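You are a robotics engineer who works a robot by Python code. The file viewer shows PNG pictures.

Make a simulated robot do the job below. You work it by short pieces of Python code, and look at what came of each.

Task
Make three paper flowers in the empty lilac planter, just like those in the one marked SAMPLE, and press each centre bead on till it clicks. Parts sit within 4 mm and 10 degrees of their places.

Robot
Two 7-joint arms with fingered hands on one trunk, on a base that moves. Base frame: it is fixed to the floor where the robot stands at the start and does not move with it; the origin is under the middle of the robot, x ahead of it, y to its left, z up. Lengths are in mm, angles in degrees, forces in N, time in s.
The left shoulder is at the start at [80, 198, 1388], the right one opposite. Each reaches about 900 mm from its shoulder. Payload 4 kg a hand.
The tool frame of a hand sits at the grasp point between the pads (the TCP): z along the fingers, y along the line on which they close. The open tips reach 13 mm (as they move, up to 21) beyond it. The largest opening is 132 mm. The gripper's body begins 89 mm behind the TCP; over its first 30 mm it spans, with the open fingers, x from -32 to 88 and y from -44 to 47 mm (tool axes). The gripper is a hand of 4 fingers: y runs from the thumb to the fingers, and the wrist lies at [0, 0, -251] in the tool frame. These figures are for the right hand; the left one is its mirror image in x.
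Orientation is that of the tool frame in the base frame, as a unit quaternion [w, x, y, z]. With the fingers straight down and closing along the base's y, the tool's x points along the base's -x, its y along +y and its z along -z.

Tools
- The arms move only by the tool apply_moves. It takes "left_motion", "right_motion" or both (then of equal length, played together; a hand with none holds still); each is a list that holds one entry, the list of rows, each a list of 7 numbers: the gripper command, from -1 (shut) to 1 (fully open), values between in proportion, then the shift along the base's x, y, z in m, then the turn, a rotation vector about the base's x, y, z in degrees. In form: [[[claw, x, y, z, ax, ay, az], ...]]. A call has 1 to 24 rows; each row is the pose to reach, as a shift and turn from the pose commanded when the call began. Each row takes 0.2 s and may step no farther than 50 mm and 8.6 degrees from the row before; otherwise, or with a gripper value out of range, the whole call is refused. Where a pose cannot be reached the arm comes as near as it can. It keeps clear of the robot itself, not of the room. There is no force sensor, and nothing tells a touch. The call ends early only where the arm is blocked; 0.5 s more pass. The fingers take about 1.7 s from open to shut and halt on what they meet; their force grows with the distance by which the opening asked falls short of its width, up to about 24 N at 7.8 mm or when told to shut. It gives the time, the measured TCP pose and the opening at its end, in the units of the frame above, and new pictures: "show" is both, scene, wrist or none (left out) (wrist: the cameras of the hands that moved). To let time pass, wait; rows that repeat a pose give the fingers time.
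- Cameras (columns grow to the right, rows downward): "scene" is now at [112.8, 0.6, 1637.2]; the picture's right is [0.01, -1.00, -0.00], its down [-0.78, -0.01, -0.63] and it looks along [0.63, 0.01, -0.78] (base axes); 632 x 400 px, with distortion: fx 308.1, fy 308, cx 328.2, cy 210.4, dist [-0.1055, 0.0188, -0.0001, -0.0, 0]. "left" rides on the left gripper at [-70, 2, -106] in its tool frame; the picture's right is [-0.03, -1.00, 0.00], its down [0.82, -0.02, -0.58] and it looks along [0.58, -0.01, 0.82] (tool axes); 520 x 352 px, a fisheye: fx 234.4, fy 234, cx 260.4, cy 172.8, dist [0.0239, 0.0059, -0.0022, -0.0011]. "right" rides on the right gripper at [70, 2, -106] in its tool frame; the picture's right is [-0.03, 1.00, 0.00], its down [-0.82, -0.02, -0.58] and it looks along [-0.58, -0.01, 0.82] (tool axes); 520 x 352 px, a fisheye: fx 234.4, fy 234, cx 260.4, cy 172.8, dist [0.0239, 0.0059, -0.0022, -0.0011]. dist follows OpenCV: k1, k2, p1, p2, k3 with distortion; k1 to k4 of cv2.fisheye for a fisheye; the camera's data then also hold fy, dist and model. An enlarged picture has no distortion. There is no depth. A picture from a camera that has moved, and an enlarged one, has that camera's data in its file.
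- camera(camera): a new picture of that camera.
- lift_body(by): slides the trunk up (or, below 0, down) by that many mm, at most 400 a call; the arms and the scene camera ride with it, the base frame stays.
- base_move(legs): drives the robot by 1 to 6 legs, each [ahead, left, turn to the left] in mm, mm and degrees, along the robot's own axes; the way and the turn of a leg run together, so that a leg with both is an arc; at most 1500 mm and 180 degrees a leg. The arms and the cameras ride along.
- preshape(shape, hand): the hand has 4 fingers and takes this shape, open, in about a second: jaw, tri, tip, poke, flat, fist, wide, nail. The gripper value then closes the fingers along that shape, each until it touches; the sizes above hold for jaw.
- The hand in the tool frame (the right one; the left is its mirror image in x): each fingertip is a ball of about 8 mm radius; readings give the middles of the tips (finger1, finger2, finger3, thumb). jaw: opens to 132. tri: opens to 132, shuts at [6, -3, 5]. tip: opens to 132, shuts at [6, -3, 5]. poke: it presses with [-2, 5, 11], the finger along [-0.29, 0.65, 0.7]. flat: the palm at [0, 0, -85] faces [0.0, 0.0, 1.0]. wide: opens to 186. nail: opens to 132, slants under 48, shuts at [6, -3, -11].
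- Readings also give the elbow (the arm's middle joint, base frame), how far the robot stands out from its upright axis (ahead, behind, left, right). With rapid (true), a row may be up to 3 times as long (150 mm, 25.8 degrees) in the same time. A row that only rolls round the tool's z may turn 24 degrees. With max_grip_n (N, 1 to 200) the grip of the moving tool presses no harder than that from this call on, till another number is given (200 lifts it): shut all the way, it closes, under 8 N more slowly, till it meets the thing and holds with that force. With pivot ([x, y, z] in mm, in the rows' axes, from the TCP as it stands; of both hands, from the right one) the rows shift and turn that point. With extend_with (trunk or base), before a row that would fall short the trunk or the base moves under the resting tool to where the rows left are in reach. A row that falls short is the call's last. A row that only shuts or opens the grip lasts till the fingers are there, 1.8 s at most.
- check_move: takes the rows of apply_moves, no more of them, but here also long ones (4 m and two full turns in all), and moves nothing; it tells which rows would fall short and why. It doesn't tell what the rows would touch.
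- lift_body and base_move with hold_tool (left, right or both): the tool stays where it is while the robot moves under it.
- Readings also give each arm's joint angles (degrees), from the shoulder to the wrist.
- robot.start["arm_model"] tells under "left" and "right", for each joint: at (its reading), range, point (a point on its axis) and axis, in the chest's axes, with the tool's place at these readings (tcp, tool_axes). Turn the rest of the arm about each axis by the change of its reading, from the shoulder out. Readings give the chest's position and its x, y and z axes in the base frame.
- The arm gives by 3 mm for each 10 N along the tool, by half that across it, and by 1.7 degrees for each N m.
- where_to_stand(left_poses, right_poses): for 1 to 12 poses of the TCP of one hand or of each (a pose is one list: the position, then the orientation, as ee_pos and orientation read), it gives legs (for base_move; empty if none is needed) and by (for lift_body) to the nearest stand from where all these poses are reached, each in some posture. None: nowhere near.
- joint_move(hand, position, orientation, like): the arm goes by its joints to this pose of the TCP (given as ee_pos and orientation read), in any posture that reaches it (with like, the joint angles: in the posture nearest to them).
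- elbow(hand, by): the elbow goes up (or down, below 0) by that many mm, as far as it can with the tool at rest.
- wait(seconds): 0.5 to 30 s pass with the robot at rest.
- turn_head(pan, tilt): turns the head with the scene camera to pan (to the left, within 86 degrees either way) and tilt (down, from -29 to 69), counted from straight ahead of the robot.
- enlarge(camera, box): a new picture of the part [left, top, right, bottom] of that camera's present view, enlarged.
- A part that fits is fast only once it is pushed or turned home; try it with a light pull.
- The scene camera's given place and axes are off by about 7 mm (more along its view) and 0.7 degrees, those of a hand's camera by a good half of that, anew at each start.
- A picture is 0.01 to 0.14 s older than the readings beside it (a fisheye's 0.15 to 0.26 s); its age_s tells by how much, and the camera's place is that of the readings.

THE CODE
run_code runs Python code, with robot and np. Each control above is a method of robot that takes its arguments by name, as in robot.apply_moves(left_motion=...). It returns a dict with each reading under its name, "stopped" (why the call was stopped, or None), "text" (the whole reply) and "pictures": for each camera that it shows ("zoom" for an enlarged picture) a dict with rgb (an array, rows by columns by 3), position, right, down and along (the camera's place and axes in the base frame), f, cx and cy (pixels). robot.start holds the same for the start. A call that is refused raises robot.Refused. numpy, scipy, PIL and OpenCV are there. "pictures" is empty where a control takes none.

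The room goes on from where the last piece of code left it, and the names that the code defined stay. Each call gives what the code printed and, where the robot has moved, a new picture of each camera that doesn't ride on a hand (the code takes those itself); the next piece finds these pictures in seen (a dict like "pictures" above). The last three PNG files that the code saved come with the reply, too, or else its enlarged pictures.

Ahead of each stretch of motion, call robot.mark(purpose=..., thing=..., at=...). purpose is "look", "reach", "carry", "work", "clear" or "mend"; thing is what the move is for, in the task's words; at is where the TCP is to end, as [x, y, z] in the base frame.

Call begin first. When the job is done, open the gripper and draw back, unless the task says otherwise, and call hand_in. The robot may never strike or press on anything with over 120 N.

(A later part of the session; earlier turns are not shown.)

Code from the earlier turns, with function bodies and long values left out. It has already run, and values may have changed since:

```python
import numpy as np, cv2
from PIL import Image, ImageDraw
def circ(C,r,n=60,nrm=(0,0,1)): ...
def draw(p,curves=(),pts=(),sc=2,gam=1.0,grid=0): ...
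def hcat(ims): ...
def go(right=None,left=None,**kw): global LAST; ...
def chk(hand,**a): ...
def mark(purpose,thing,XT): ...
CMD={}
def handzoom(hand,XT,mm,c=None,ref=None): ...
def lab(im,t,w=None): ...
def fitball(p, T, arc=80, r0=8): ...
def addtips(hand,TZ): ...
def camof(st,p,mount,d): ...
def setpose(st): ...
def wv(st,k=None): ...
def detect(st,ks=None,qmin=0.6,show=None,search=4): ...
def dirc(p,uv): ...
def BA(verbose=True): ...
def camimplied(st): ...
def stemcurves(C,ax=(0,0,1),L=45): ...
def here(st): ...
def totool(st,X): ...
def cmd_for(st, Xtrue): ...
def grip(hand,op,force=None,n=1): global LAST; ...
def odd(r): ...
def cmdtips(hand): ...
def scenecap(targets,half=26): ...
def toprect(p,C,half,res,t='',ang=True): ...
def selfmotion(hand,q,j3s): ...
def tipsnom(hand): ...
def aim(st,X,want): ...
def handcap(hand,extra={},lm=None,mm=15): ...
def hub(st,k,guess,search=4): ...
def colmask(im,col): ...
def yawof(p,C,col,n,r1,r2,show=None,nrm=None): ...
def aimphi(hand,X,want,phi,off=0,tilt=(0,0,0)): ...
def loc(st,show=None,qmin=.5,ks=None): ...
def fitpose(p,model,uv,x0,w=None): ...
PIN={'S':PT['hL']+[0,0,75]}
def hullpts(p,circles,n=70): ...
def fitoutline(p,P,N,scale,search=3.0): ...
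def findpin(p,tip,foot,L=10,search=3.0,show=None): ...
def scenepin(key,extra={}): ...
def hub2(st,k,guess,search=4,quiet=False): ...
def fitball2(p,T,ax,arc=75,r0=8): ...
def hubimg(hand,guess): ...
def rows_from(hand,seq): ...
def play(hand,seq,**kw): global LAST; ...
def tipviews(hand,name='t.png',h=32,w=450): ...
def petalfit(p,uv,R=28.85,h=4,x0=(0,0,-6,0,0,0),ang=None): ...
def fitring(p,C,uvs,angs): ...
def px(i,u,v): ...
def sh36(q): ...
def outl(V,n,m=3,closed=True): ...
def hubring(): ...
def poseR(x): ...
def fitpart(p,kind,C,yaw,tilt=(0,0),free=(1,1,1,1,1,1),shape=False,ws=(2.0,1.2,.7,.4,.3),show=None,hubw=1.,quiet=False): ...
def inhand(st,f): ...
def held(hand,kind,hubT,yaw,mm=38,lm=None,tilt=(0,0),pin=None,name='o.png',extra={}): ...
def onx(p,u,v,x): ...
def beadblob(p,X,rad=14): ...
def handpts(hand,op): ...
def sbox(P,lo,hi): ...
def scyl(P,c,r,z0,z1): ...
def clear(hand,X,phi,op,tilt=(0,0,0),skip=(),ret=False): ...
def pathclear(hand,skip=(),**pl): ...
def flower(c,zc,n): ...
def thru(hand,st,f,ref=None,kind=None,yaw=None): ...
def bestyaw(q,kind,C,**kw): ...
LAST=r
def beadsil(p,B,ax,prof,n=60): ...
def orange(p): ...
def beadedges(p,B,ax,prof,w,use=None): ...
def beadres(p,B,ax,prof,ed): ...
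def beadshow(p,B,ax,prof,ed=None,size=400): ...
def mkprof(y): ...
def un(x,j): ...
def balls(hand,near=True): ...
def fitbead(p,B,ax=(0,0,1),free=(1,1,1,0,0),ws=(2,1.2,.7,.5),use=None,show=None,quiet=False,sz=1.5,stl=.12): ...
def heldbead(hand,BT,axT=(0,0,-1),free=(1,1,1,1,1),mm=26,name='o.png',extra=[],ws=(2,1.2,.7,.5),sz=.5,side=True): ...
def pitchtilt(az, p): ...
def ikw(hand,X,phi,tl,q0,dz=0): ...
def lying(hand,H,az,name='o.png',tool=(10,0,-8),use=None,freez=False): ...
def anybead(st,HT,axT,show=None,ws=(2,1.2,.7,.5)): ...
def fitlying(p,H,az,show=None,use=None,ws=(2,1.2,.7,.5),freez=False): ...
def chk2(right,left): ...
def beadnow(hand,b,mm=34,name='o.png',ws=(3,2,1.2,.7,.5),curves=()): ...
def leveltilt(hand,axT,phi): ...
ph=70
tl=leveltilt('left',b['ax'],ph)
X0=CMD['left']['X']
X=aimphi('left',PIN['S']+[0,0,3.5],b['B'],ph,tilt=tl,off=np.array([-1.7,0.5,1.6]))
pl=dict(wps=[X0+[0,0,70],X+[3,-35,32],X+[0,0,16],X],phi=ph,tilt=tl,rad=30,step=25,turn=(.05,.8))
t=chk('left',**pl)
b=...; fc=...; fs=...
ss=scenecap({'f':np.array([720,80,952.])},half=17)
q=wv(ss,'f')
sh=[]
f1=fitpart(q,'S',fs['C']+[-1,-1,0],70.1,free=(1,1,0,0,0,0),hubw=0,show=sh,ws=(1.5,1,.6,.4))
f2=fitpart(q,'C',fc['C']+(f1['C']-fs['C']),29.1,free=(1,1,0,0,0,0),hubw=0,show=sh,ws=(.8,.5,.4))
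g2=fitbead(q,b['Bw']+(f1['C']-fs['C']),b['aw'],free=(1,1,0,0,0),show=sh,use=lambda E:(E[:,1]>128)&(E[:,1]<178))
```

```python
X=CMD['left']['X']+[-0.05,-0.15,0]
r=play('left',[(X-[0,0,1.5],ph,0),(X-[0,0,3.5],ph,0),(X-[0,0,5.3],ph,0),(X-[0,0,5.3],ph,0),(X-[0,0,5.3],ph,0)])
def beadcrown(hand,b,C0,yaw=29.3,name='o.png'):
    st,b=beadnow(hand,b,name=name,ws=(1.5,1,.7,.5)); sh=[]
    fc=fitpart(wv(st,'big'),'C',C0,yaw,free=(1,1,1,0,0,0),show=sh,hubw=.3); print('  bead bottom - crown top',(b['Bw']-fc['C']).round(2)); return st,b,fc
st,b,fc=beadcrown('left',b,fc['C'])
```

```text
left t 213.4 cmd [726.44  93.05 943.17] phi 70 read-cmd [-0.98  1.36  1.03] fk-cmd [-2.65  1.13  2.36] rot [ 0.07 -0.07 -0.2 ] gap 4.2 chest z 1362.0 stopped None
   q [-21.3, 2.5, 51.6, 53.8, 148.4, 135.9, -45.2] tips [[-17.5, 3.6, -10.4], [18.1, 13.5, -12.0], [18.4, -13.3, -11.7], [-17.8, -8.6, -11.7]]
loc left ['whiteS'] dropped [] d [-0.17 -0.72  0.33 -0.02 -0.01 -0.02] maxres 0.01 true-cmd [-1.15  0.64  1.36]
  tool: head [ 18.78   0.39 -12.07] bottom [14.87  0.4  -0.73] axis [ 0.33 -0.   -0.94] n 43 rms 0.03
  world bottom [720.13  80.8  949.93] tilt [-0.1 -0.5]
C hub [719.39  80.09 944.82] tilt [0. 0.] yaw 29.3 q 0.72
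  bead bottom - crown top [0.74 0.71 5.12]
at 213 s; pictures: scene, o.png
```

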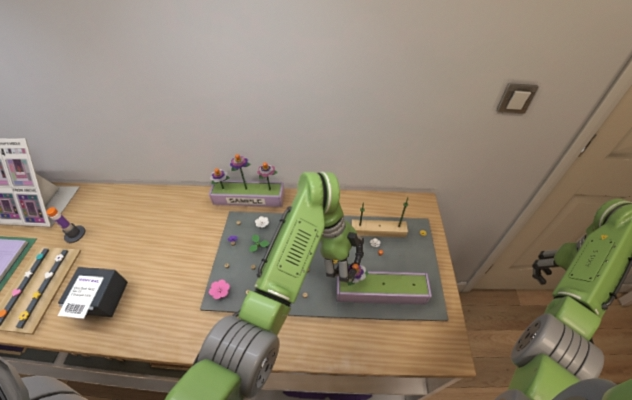

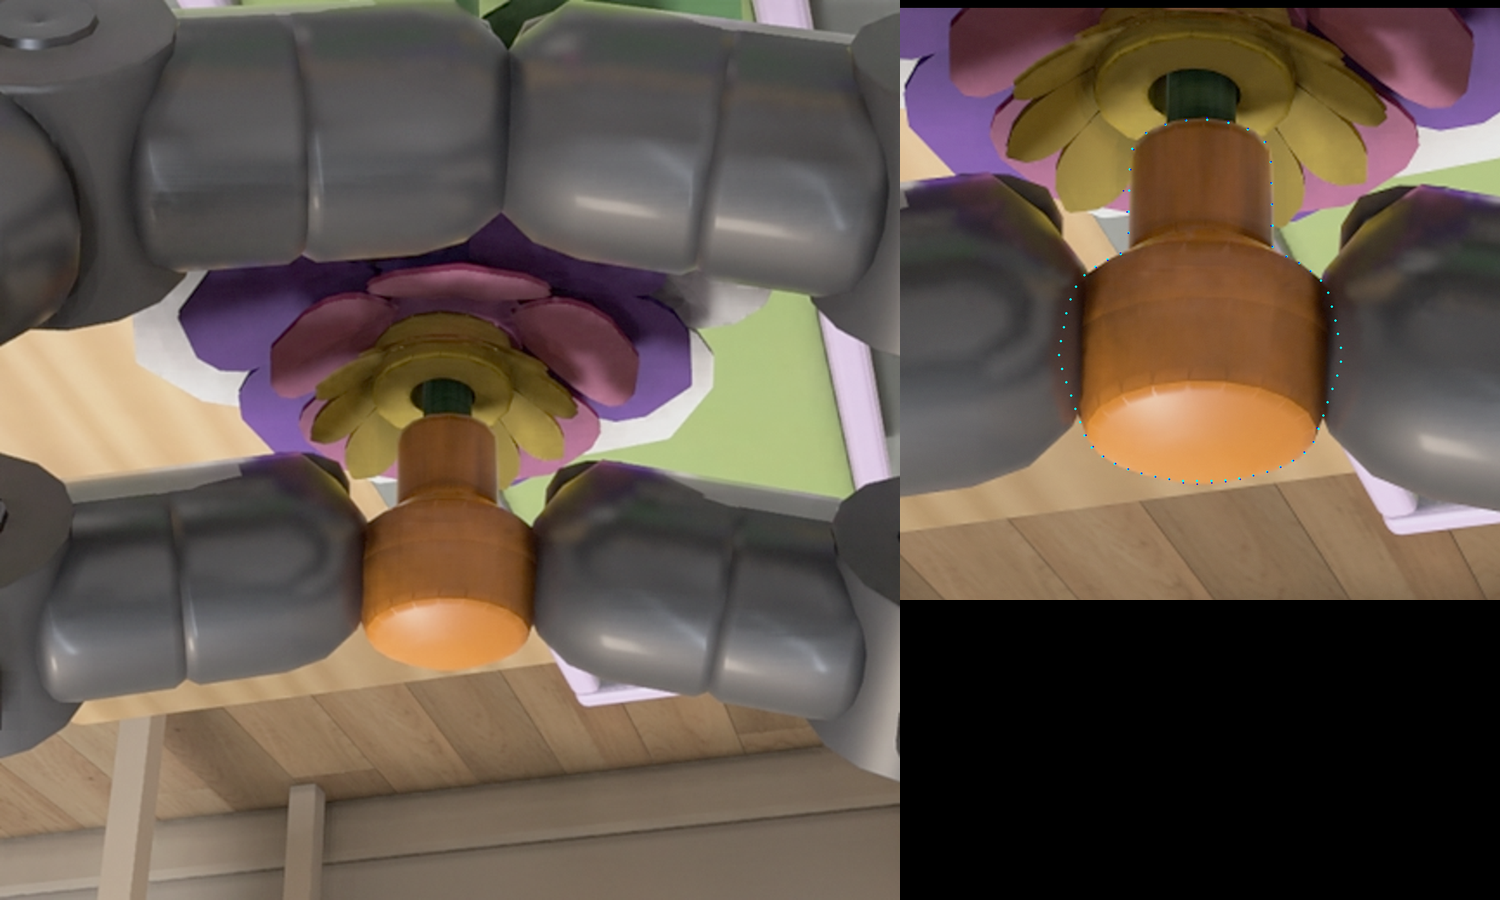

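```python
import inspect
st,b,fc=beadcrown('left',b,fc['C'])
print(b)
sc=robot.camera(camera='scene')['pictures']['scene']; Image.fromarray(sc['rgb']).resize((1264,800),Image.LANCZOS).save('s.png')
print(LAST['text'])
```

```text
loc left ['whiteS'] dropped [] d [-0.17 -0.72  0.33 -0.02 -0.01 -0.02] maxres 0.01 true-cmd [-1.15  0.64  1.36]
  tool: head [ 18.85   0.38 -11.99] bottom [15.    0.45 -0.62] axis [ 0.32 -0.01 -0.95] n 44 rms 0.03
  world bottom [720.03  80.67 949.88] tilt [ 0.2 -0.3]
C hub [719.54  80.66 945.19] tilt [0. 0.] yaw 29.3 q 0.71
  bead bottom - crown top [0.49 0.01 4.69]
{'H': array([ 18.85,   0.38, -11.99]), 'ax': array([ 0.32, -0.01, -0.95]), 'B': array([15.  ,  0.45, -0.62]), 'Hw': array([720.08,  80.6 , 961.88]), 'Bw': array([720.03,  80.67, 949.88]), 'aw': array([ 0.  , -0.01,  1.  ])}
time_s: 213.4
left_ee_pos: [722.8, -113.0, 944.2]
left_orientation: [-0.143, -0.444, 0.881, -0.072]
left_finger_gap: 4.2
left_shape: nail
left_fingertips: [[-17.5, 3.6, -10.4], [18.1, 13.5, -12.0], [18.4, -13.3, -11.7], [-17.8, -8.6, -11.7]]
left_joint angles: [-21.3, 2.5, 51.6, 53.8, 148.4, 135.9, -45.2]
left_elbow: [527.3, 132.3, 1123.8]
right_ee_pos: [547.8, -587.1, 944.3]
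right_orientation: [0.001, 0.508, 0.861, 0.0]
right_finger_gap: 25.1
right_shape: nail
right_fingertips: [[17.8, 19.3, -10.6], [-18.3, 20.3, -9.6], [-18.2, -20.9, -10.9], [19.5, -21.4, -9.8]]
right_joint angles: [44.3, 12.8, 47.9, 45.5, 130.1, 134.4, 41.6]
right_elbow: [388.7, -324.8, 1149.2]
left joints allow a turn about the tool's z of: [130.0, -230.0]
trunk travel left (down, up): [-769.0, 71.0]
robot x, y, heading: [262.8, 64.7, -15.1]
stands out: [574.0, 275.0, 284.0, 621.0]
chest position: [266.1, 58.3, 1362.0]
chest axes: [[0.9649, -0.2625, -0.0023], [0.2625, 0.9649, 0.0015], [0.0019, -0.0021, 1.0]]
head pan, tilt: [0.7, 50.8]
at 213 s; pictures: o.png, s.png
```

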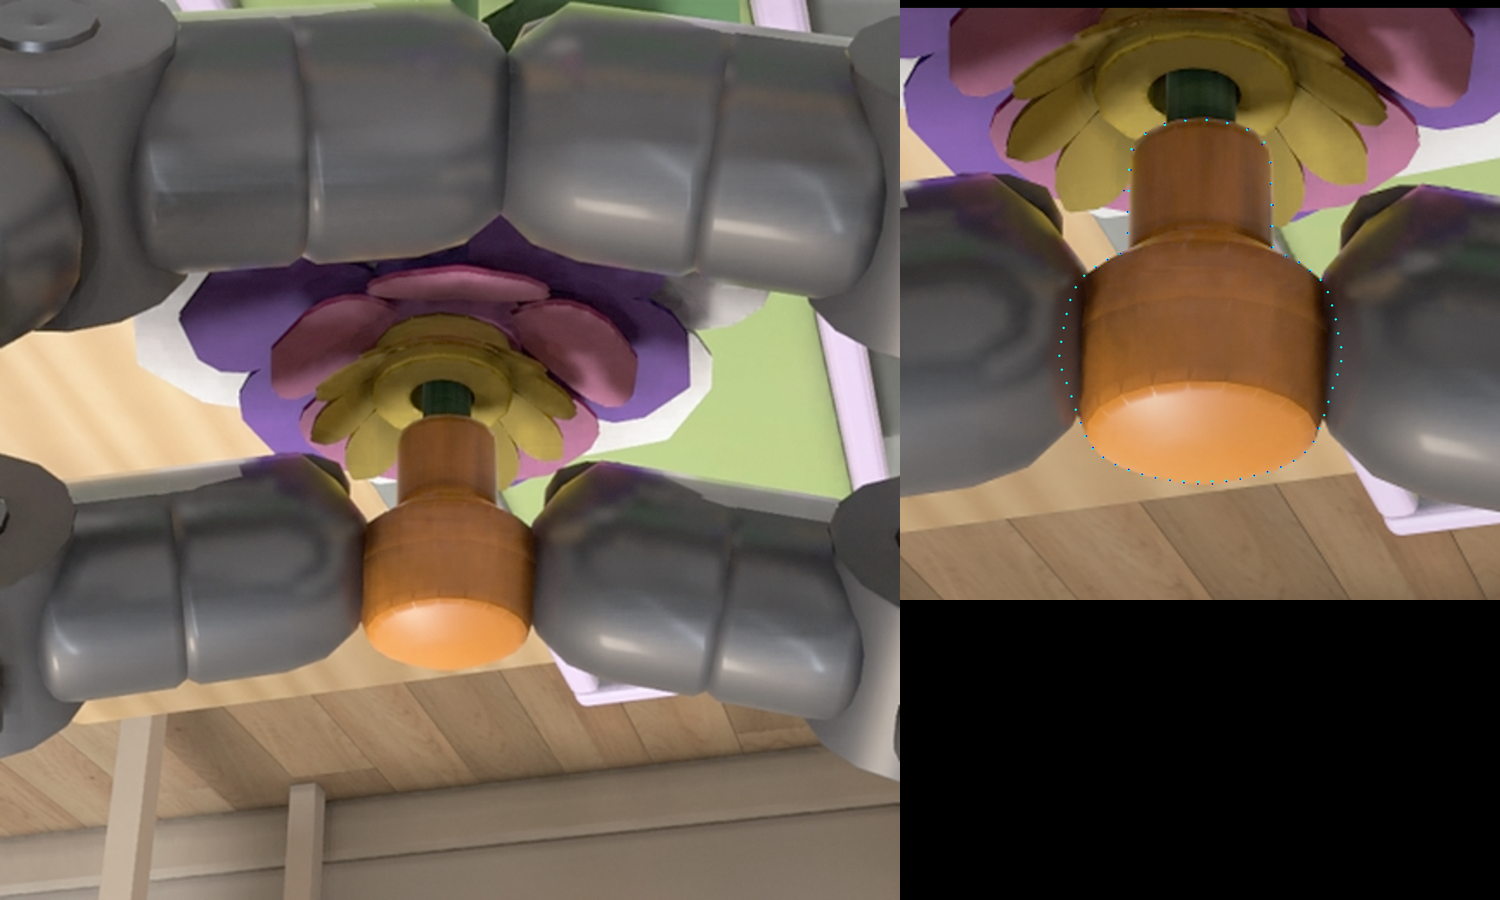

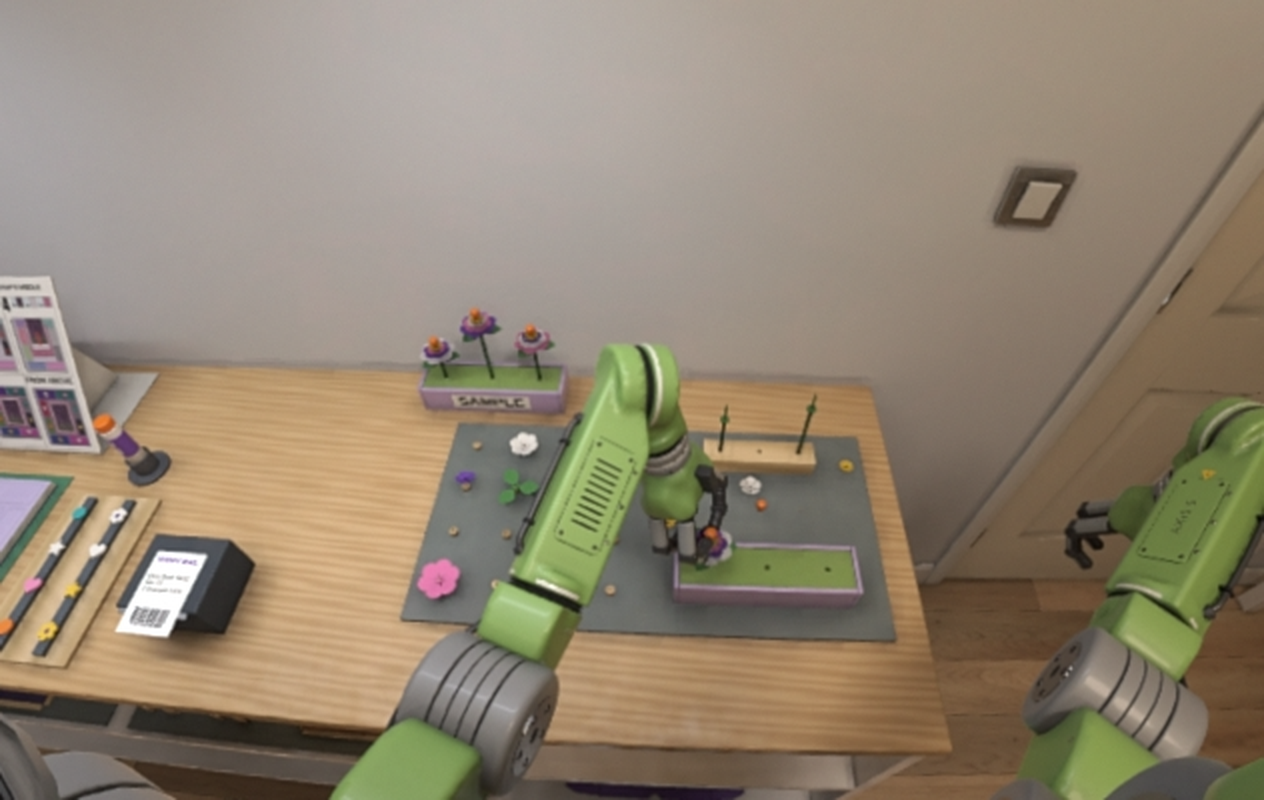

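```python
X0=CMD['left']['X'].copy()
X1=X0+[-0.2,0,-6.0]
mark('work','centre bead of the short flower',X1)
play('left',[(X0+(X1-X0)*t,70,0) for t in(.3,.6,.85,1,1)],max_grip_n=8)
st,b,fc=beadcrown('left',b,fc['C'])
```

```text
left t 214.5 cmd [726.24  93.05 937.17] phi 70 read-cmd [-0.41 -0.61  2.43] fk-cmd [-2.48  0.97  2.81] rot [-0.02 -0.15 -0.18] gap 3.9 chest z 1362.1 stopped None
   q [-21.3, 2.7, 50.6, 53.9, 149.2, 134.7, -44.6] tips [[-17.9, 4.1, -11.9], [17.9, 13.8, -11.7], [18.2, -11.4, -11.4], [-17.9, -7.8, -11.1]]
loc left ['whiteS'] dropped [] d [ 0.27  0.22 -0.02  0.   -0.    0.01] maxres 0.0 true-cmd [-0.14 -0.4   2.41]
  tool: head [ 19.33   0.47 -12.32] bottom [15.95  0.4  -0.8 ] axis [ 0.28  0.01 -0.96] n 38 rms 0.04
  world bottom [720.6   78.83 945.4 ] tilt [0.4 2.1]
C hub [722.61  85.33 948.55] tilt [0. 0.] yaw 29.3 q 0.65
  bead bottom - crown top [-2.   -6.51 -3.15]
at 215 s; pictures: scene, o.png
```

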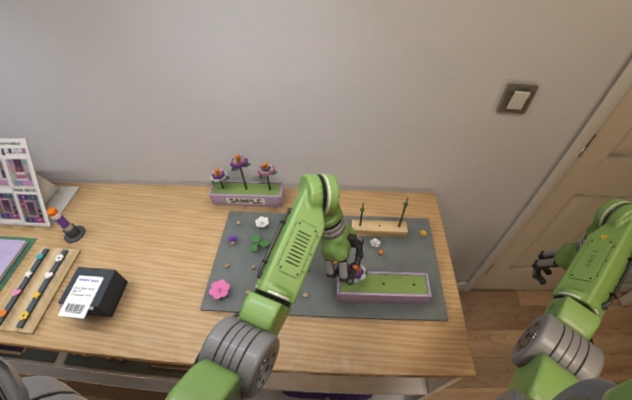

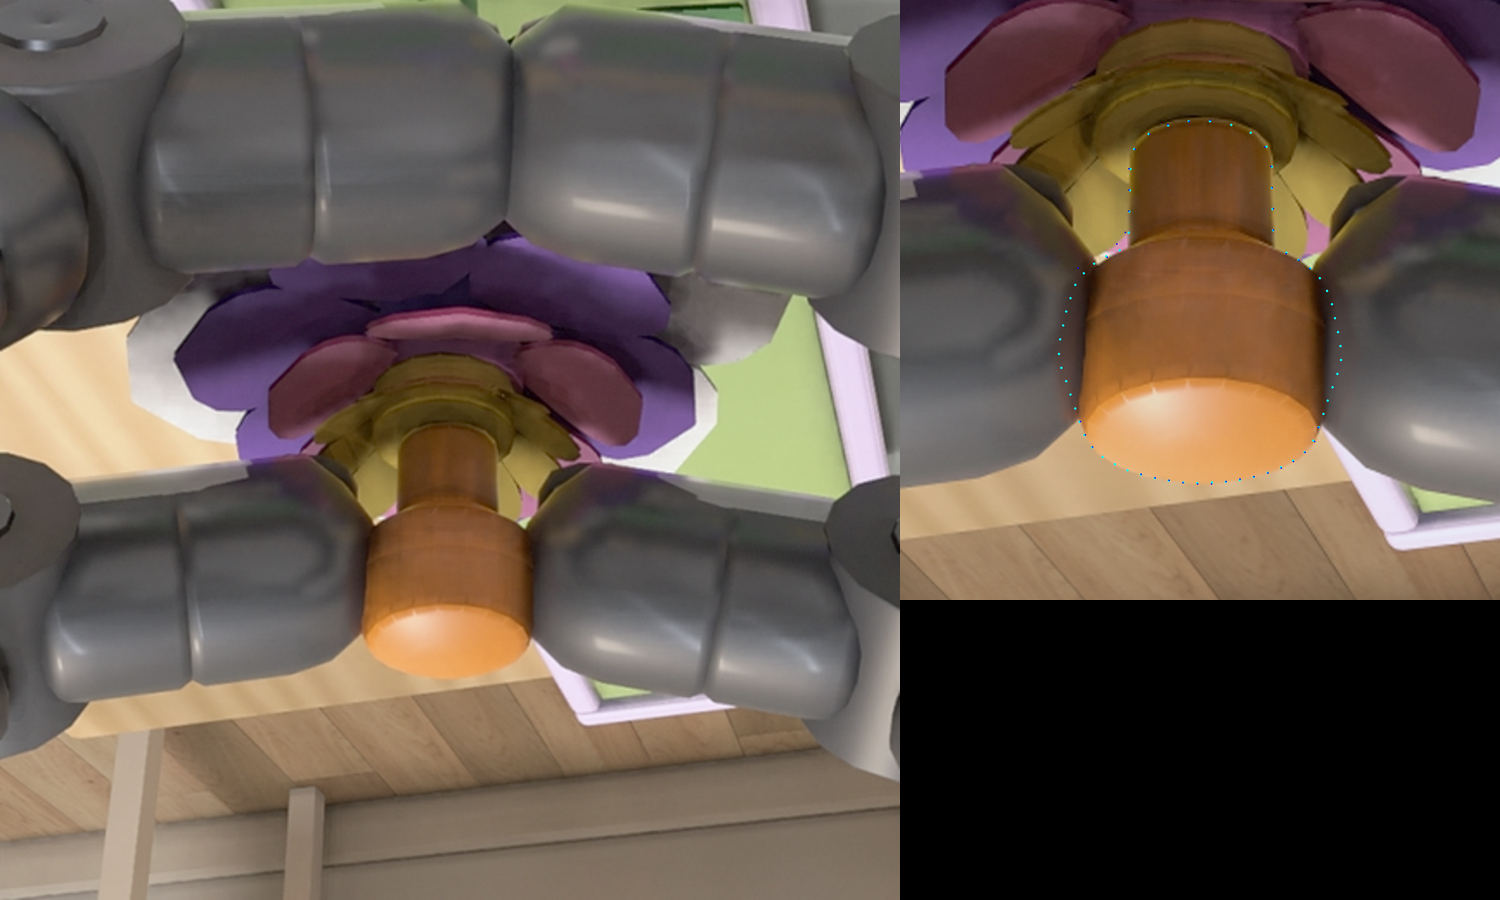

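```python
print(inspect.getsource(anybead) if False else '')
z=handzoom('left',b['Bw'],9); st['z']['j']=z; q=wv(st,'j')
sh=[]
fS=fitpart(wv(st,'big'),'S',np.r_[b['Bw'][:2],940.3],70.2,free=(1,1,1,0,0,0),hubw=0,show=sh,ws=(1.2,.7,.4,.3))
fC=fitpart(wv(st,'big'),'C',np.r_[b['Bw'][:2],945.0],29.3,free=(1,1,1,0,0,0),hubw=.5,show=sh,ws=(.7,.4,.3))
hcat([draw(q,[circ(b['Bw'],3.92),circ(np.r_[b['Bw'][:2],945.0],5.72)],sc=2,gam=.55).resize((800,800))]+sh).save('o.png')
```

```text
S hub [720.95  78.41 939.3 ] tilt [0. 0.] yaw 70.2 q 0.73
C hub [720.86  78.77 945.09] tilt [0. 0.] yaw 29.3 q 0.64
at 215 s; pictures: none, as the robot has not moved
```

View o.png

```text
The path o.png is not an absolute path, it should start with `/`. Maybe you meant /o.png?
```

```python
import os; print(os.getcwd()); Image.open('o.png').save('o2.png')
```

```text
/workdir/runs/start0
at 215 s; pictures: none, as the robot has not moved
```

View /workdir/runs/start0/o2.png

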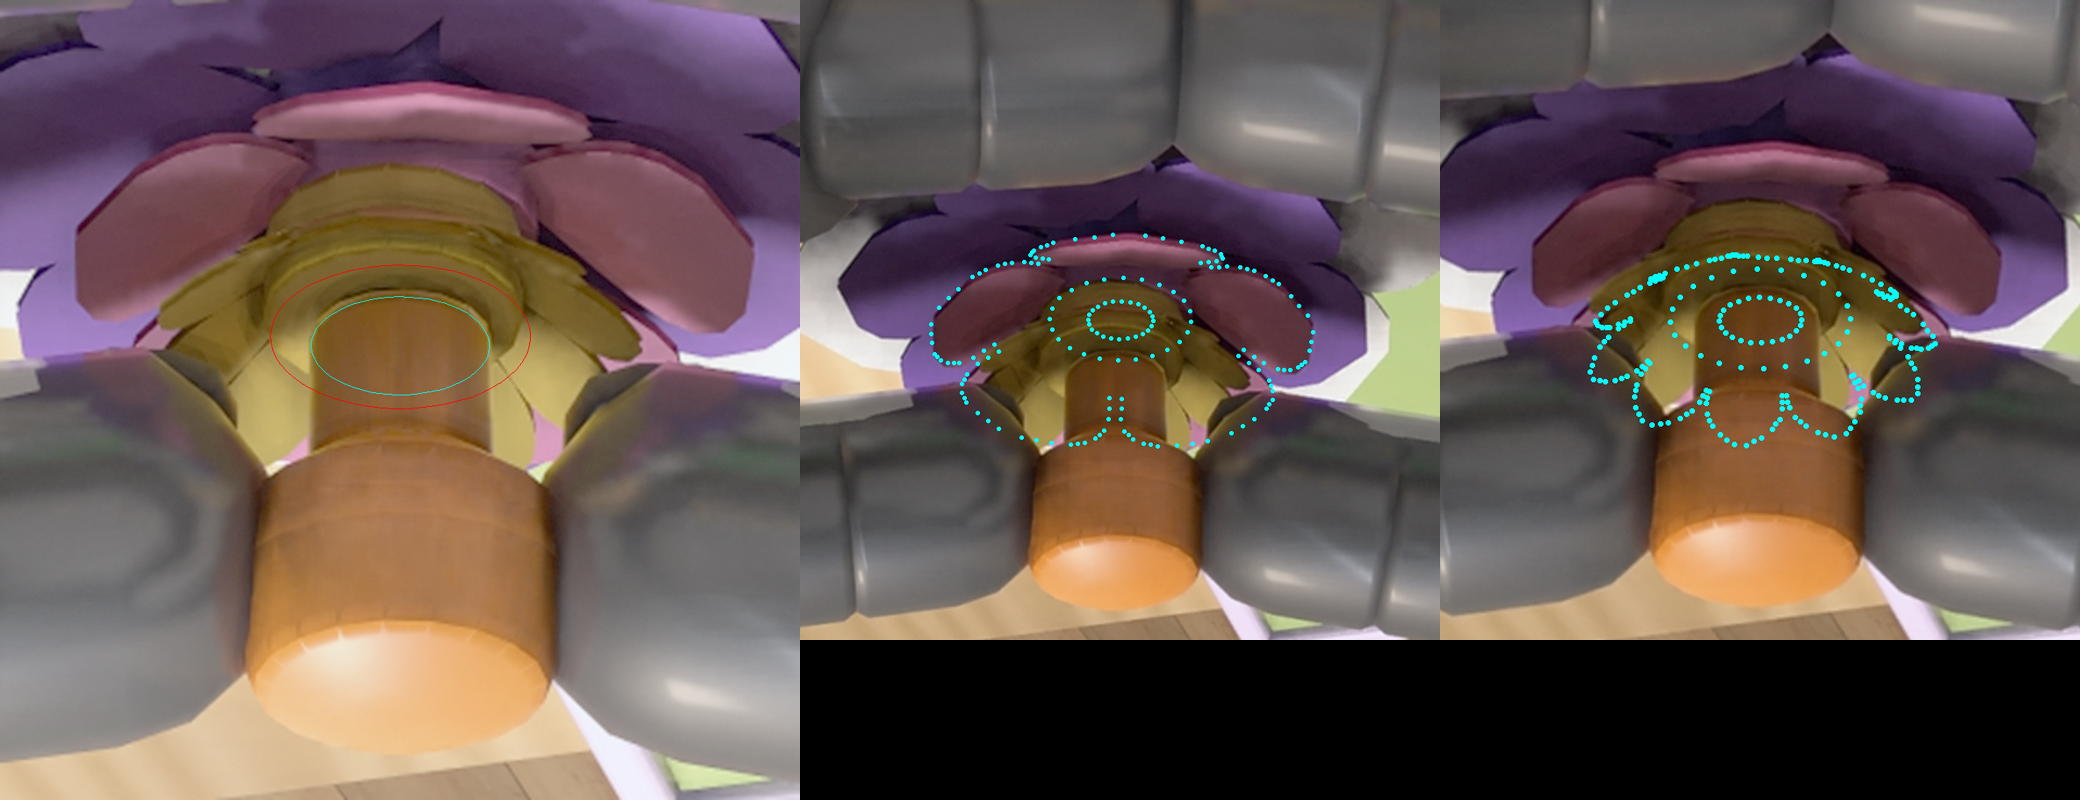

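```python
qprev=q
X0=CMD['left']['X'].copy(); X1=X0+[-0.5,0.8,-3.0]
mark('work','centre bead of the short flower',X1)
play('left',[(X0+(X1-X0)*t,70,0) for t in(.5,1,1)],max_grip_n=10)
st,b=beadnow('left',b)
z=handzoom('left',b['Bw'],9); st['z']['j']=z; q=wv(st,'j')
hcat([draw(qprev,sc=2,gam=.55).resize((800,800)),draw(q,sc=2,gam=.55).resize((800,800))]).save('o2.png')
```

```text
left t 215.4 cmd [725.74  93.85 934.17] phi 70 read-cmd [0.77 1.6  4.03] fk-cmd [-1.9   1.45  4.92] rot [-0.16 -0.13 -0.07] gap 3.5 chest z 1362.1 stopped None
   q [-21.1, 2.6, 50.5, 54.0, 149.4, 134.5, -44.6] tips [[-17.9, 4.1, -11.9], [17.8, 12.8, -12.3], [18.5, -11.8, -12.4], [-17.5, -6.7, -11.4]]
loc left ['whiteS'] dropped [] d [-1.23 -1.05  0.13 -0.02  0.01 -0.04] maxres 0.01 true-cmd [-0.46  0.55  4.16]
  tool: head [ 19.68   0.46 -13.29] bottom [16.4   0.34 -1.74] axis [ 0.27  0.01 -0.96] n 33 rms 0.03
  world bottom [719.81  80.44 945.22] tilt [0.3 2.8]
at 215 s; pictures: scene, o.png, o2.png
```

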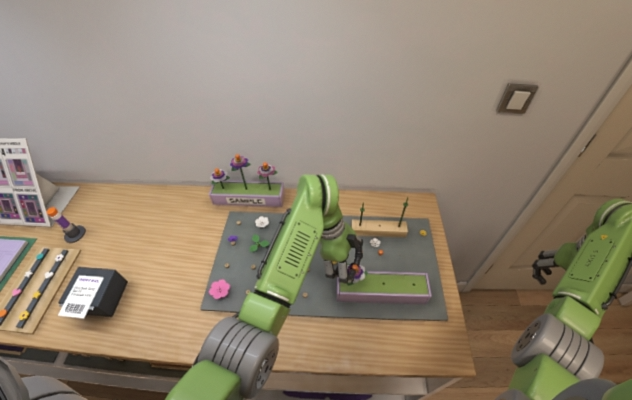

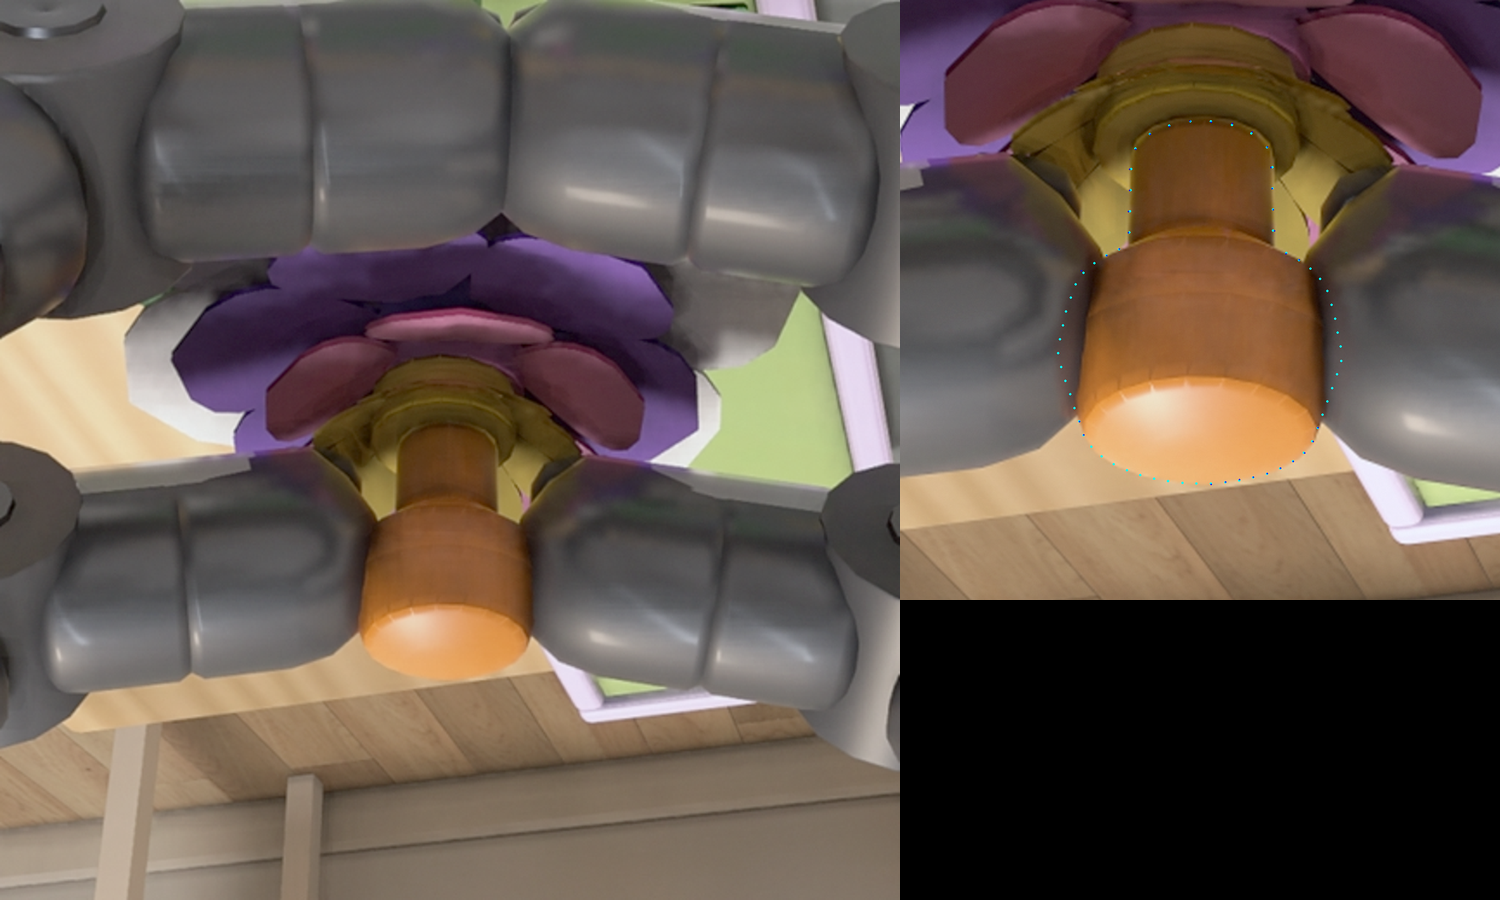

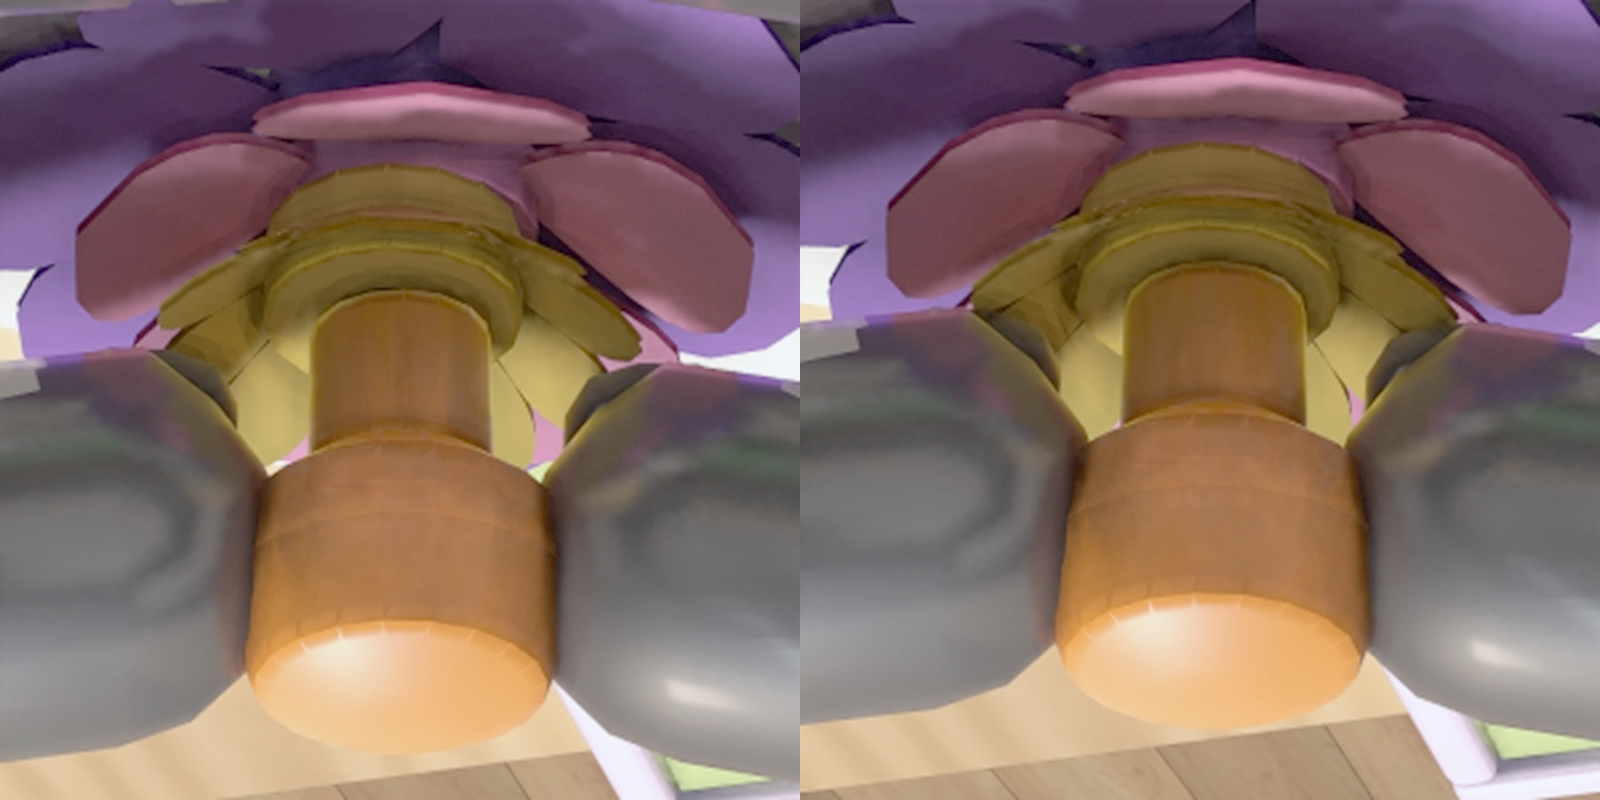

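```python
qprev=q
X0=CMD['left']['X'].copy(); X1=X0+[0.2,-0.3,5.8]
mark('work','centre bead of the short flower (light pull)',X1)
play('left',[(X0+(X1-X0)*t,70,0) for t in(.5,1,1)],max_grip_n=6)
st,b=beadnow('left',b)
z=handzoom('left',b['Bw'],9); st['z']['j']=z; q=wv(st,'j')
hcat([draw(qprev,sc=2,gam=.55).resize((800,800)),draw(q,sc=2,gam=.55).resize((800,800))]).save('o2.png')
```

```text
left t 216.4 cmd [725.94  93.55 939.97] phi 70 read-cmd [-2.82  1.01  1.13] fk-cmd [-2.76  1.75  1.78] rot [-0.09 -0.07 -0.19] gap 3.4 chest z 1362.0 stopped None
   q [-21.2, 2.4, 51.1, 54.0, 148.7, 135.4, -45.0] tips [[-19.0, 5.0, -10.6], [18.1, 14.1, -12.1], [17.6, -13.1, -12.5], [-17.9, -7.9, -10.7]]
loc left ['whiteS'] dropped [] d [ 1.53  0.69  0.06  0.01 -0.02  0.03] maxres 0.01 true-cmd [-1.29  1.71  1.19]
  tool: head [ 19.5    0.5  -11.84] bottom [16.1   0.35 -0.33] axis [ 0.28  0.01 -0.96] n 42 rms 0.02
  world bottom [719.11  81.14 946.59] tilt [-0.   2.2]
at 216 s; pictures: scene, o.png, o2.png
```

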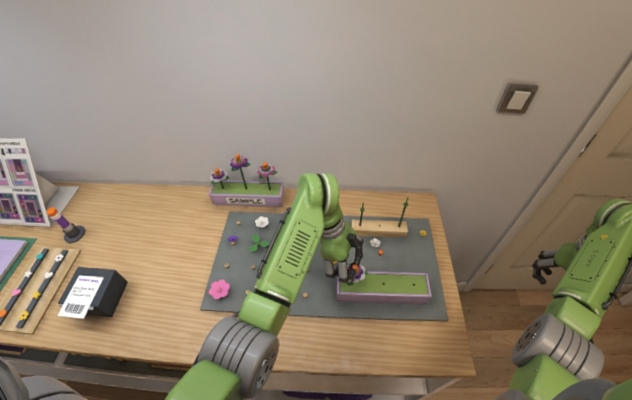

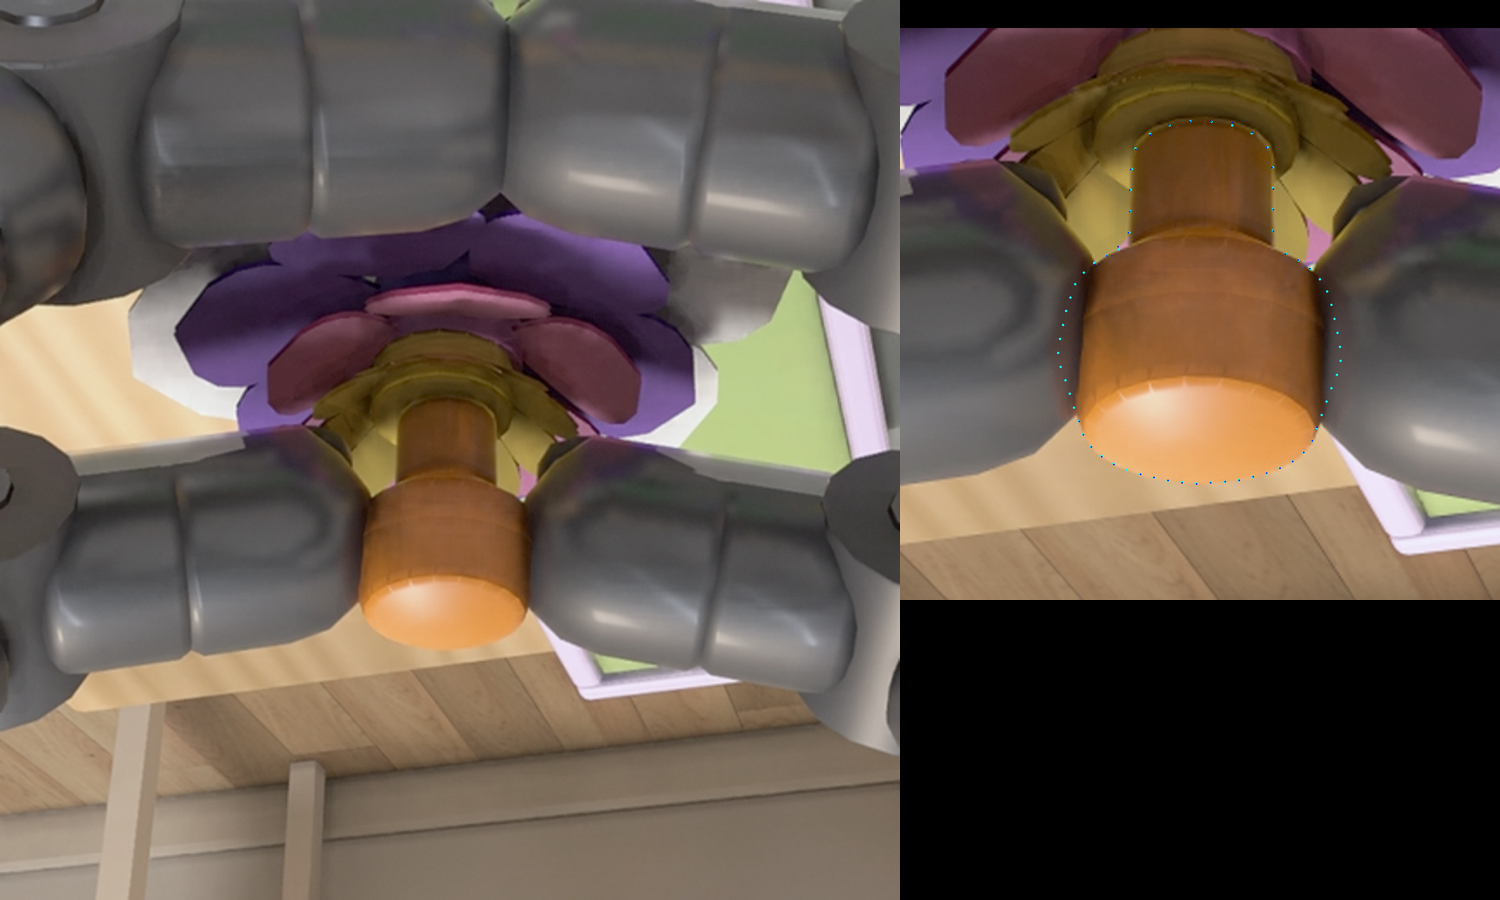

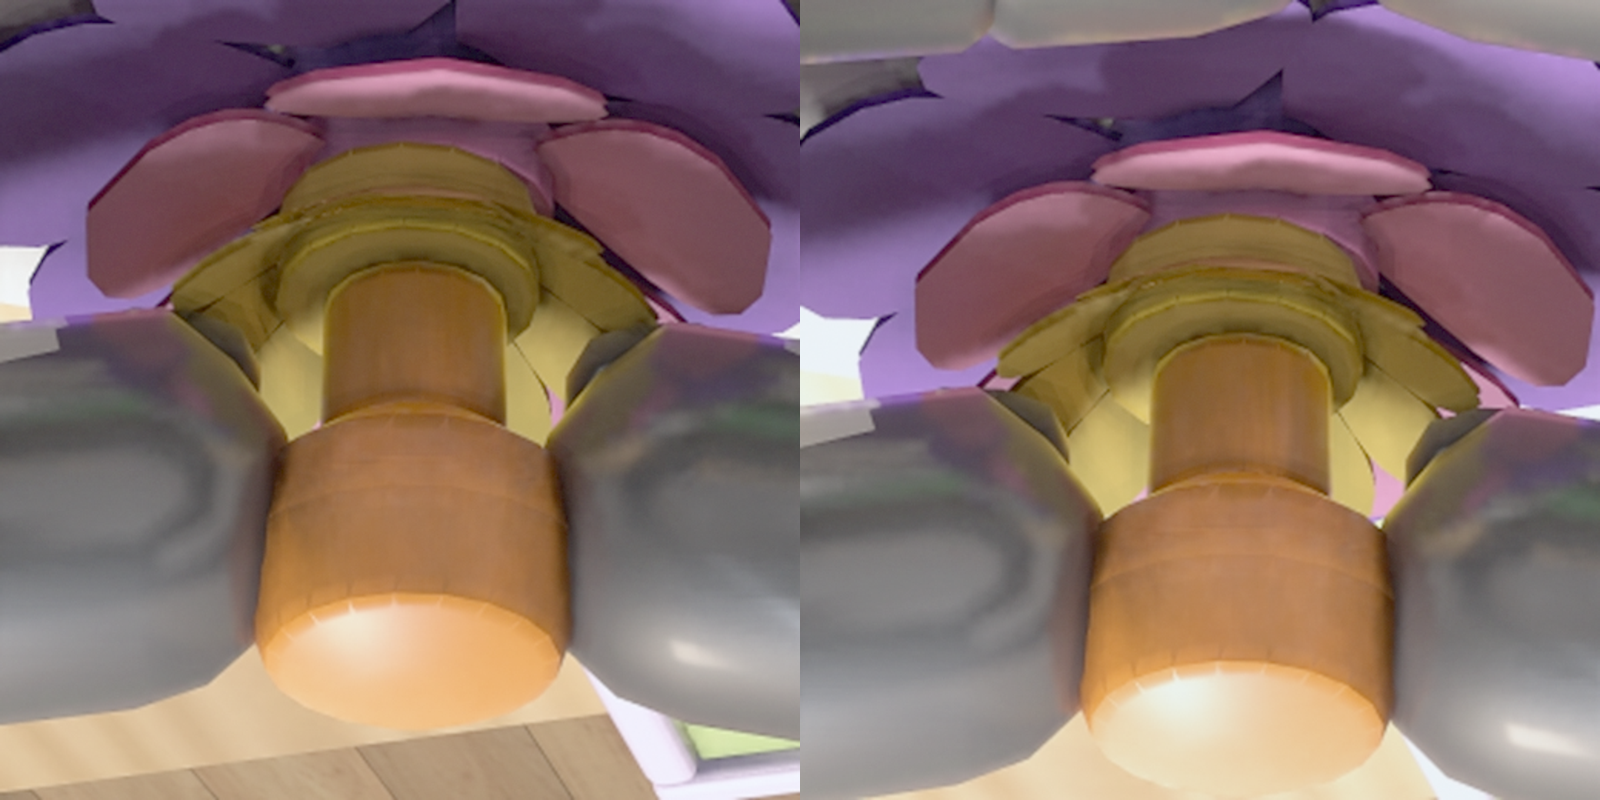

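```python
qprev=q
X0=CMD['left']['X'].copy(); X1=np.array([725.7,93.6,930.0])
mark('work','centre bead of the short flower',X1)
play('left',[(X0+(X1-X0)*t,70,0) for t in(.25,.5,.75,1,1)],max_grip_n=16)
st,b=beadnow('left',b)
z=handzoom('left',b['Bw'],9); st['z']['j']=z; q=wv(st,'j')
hcat([draw(qprev,sc=2,gam=.55).resize((800,800)),draw(q,sc=2,gam=.55).resize((800,800))]).save('o2.png')
```

```text
left t 217.7 cmd [725.7  93.6 930. ] phi 70 read-cmd [-1.01  0.58  7.3 ] fk-cmd [-0.3   1.91  6.92] rot [-0.5  -0.29 -0.13] gap 3.4 chest z 1361.5 stopped None
   q [-21.1, 2.8, 49.9, 54.2, 150.0, 133.9, -44.3] tips [[-17.9, 3.1, -12.2], [17.1, 12.0, -14.0], [18.0, -12.3, -13.6], [-17.6, -7.2, -11.3]]
loc left ['whiteS'] dropped [] d [ 0.01  0.02 -0.01  0.    0.    0.  ] maxres 0.0 true-cmd [-0.99  0.61  7.29]
  tool: head [ 19.67   0.19 -15.17] bottom [16.16  0.12 -3.7 ] axis [ 0.29  0.01 -0.96] n 31 rms 0.04
  world bottom [719.71  81.01 945.99] tilt [0.1 1.9]
at 218 s; pictures: scene, o.png, o2.png
```

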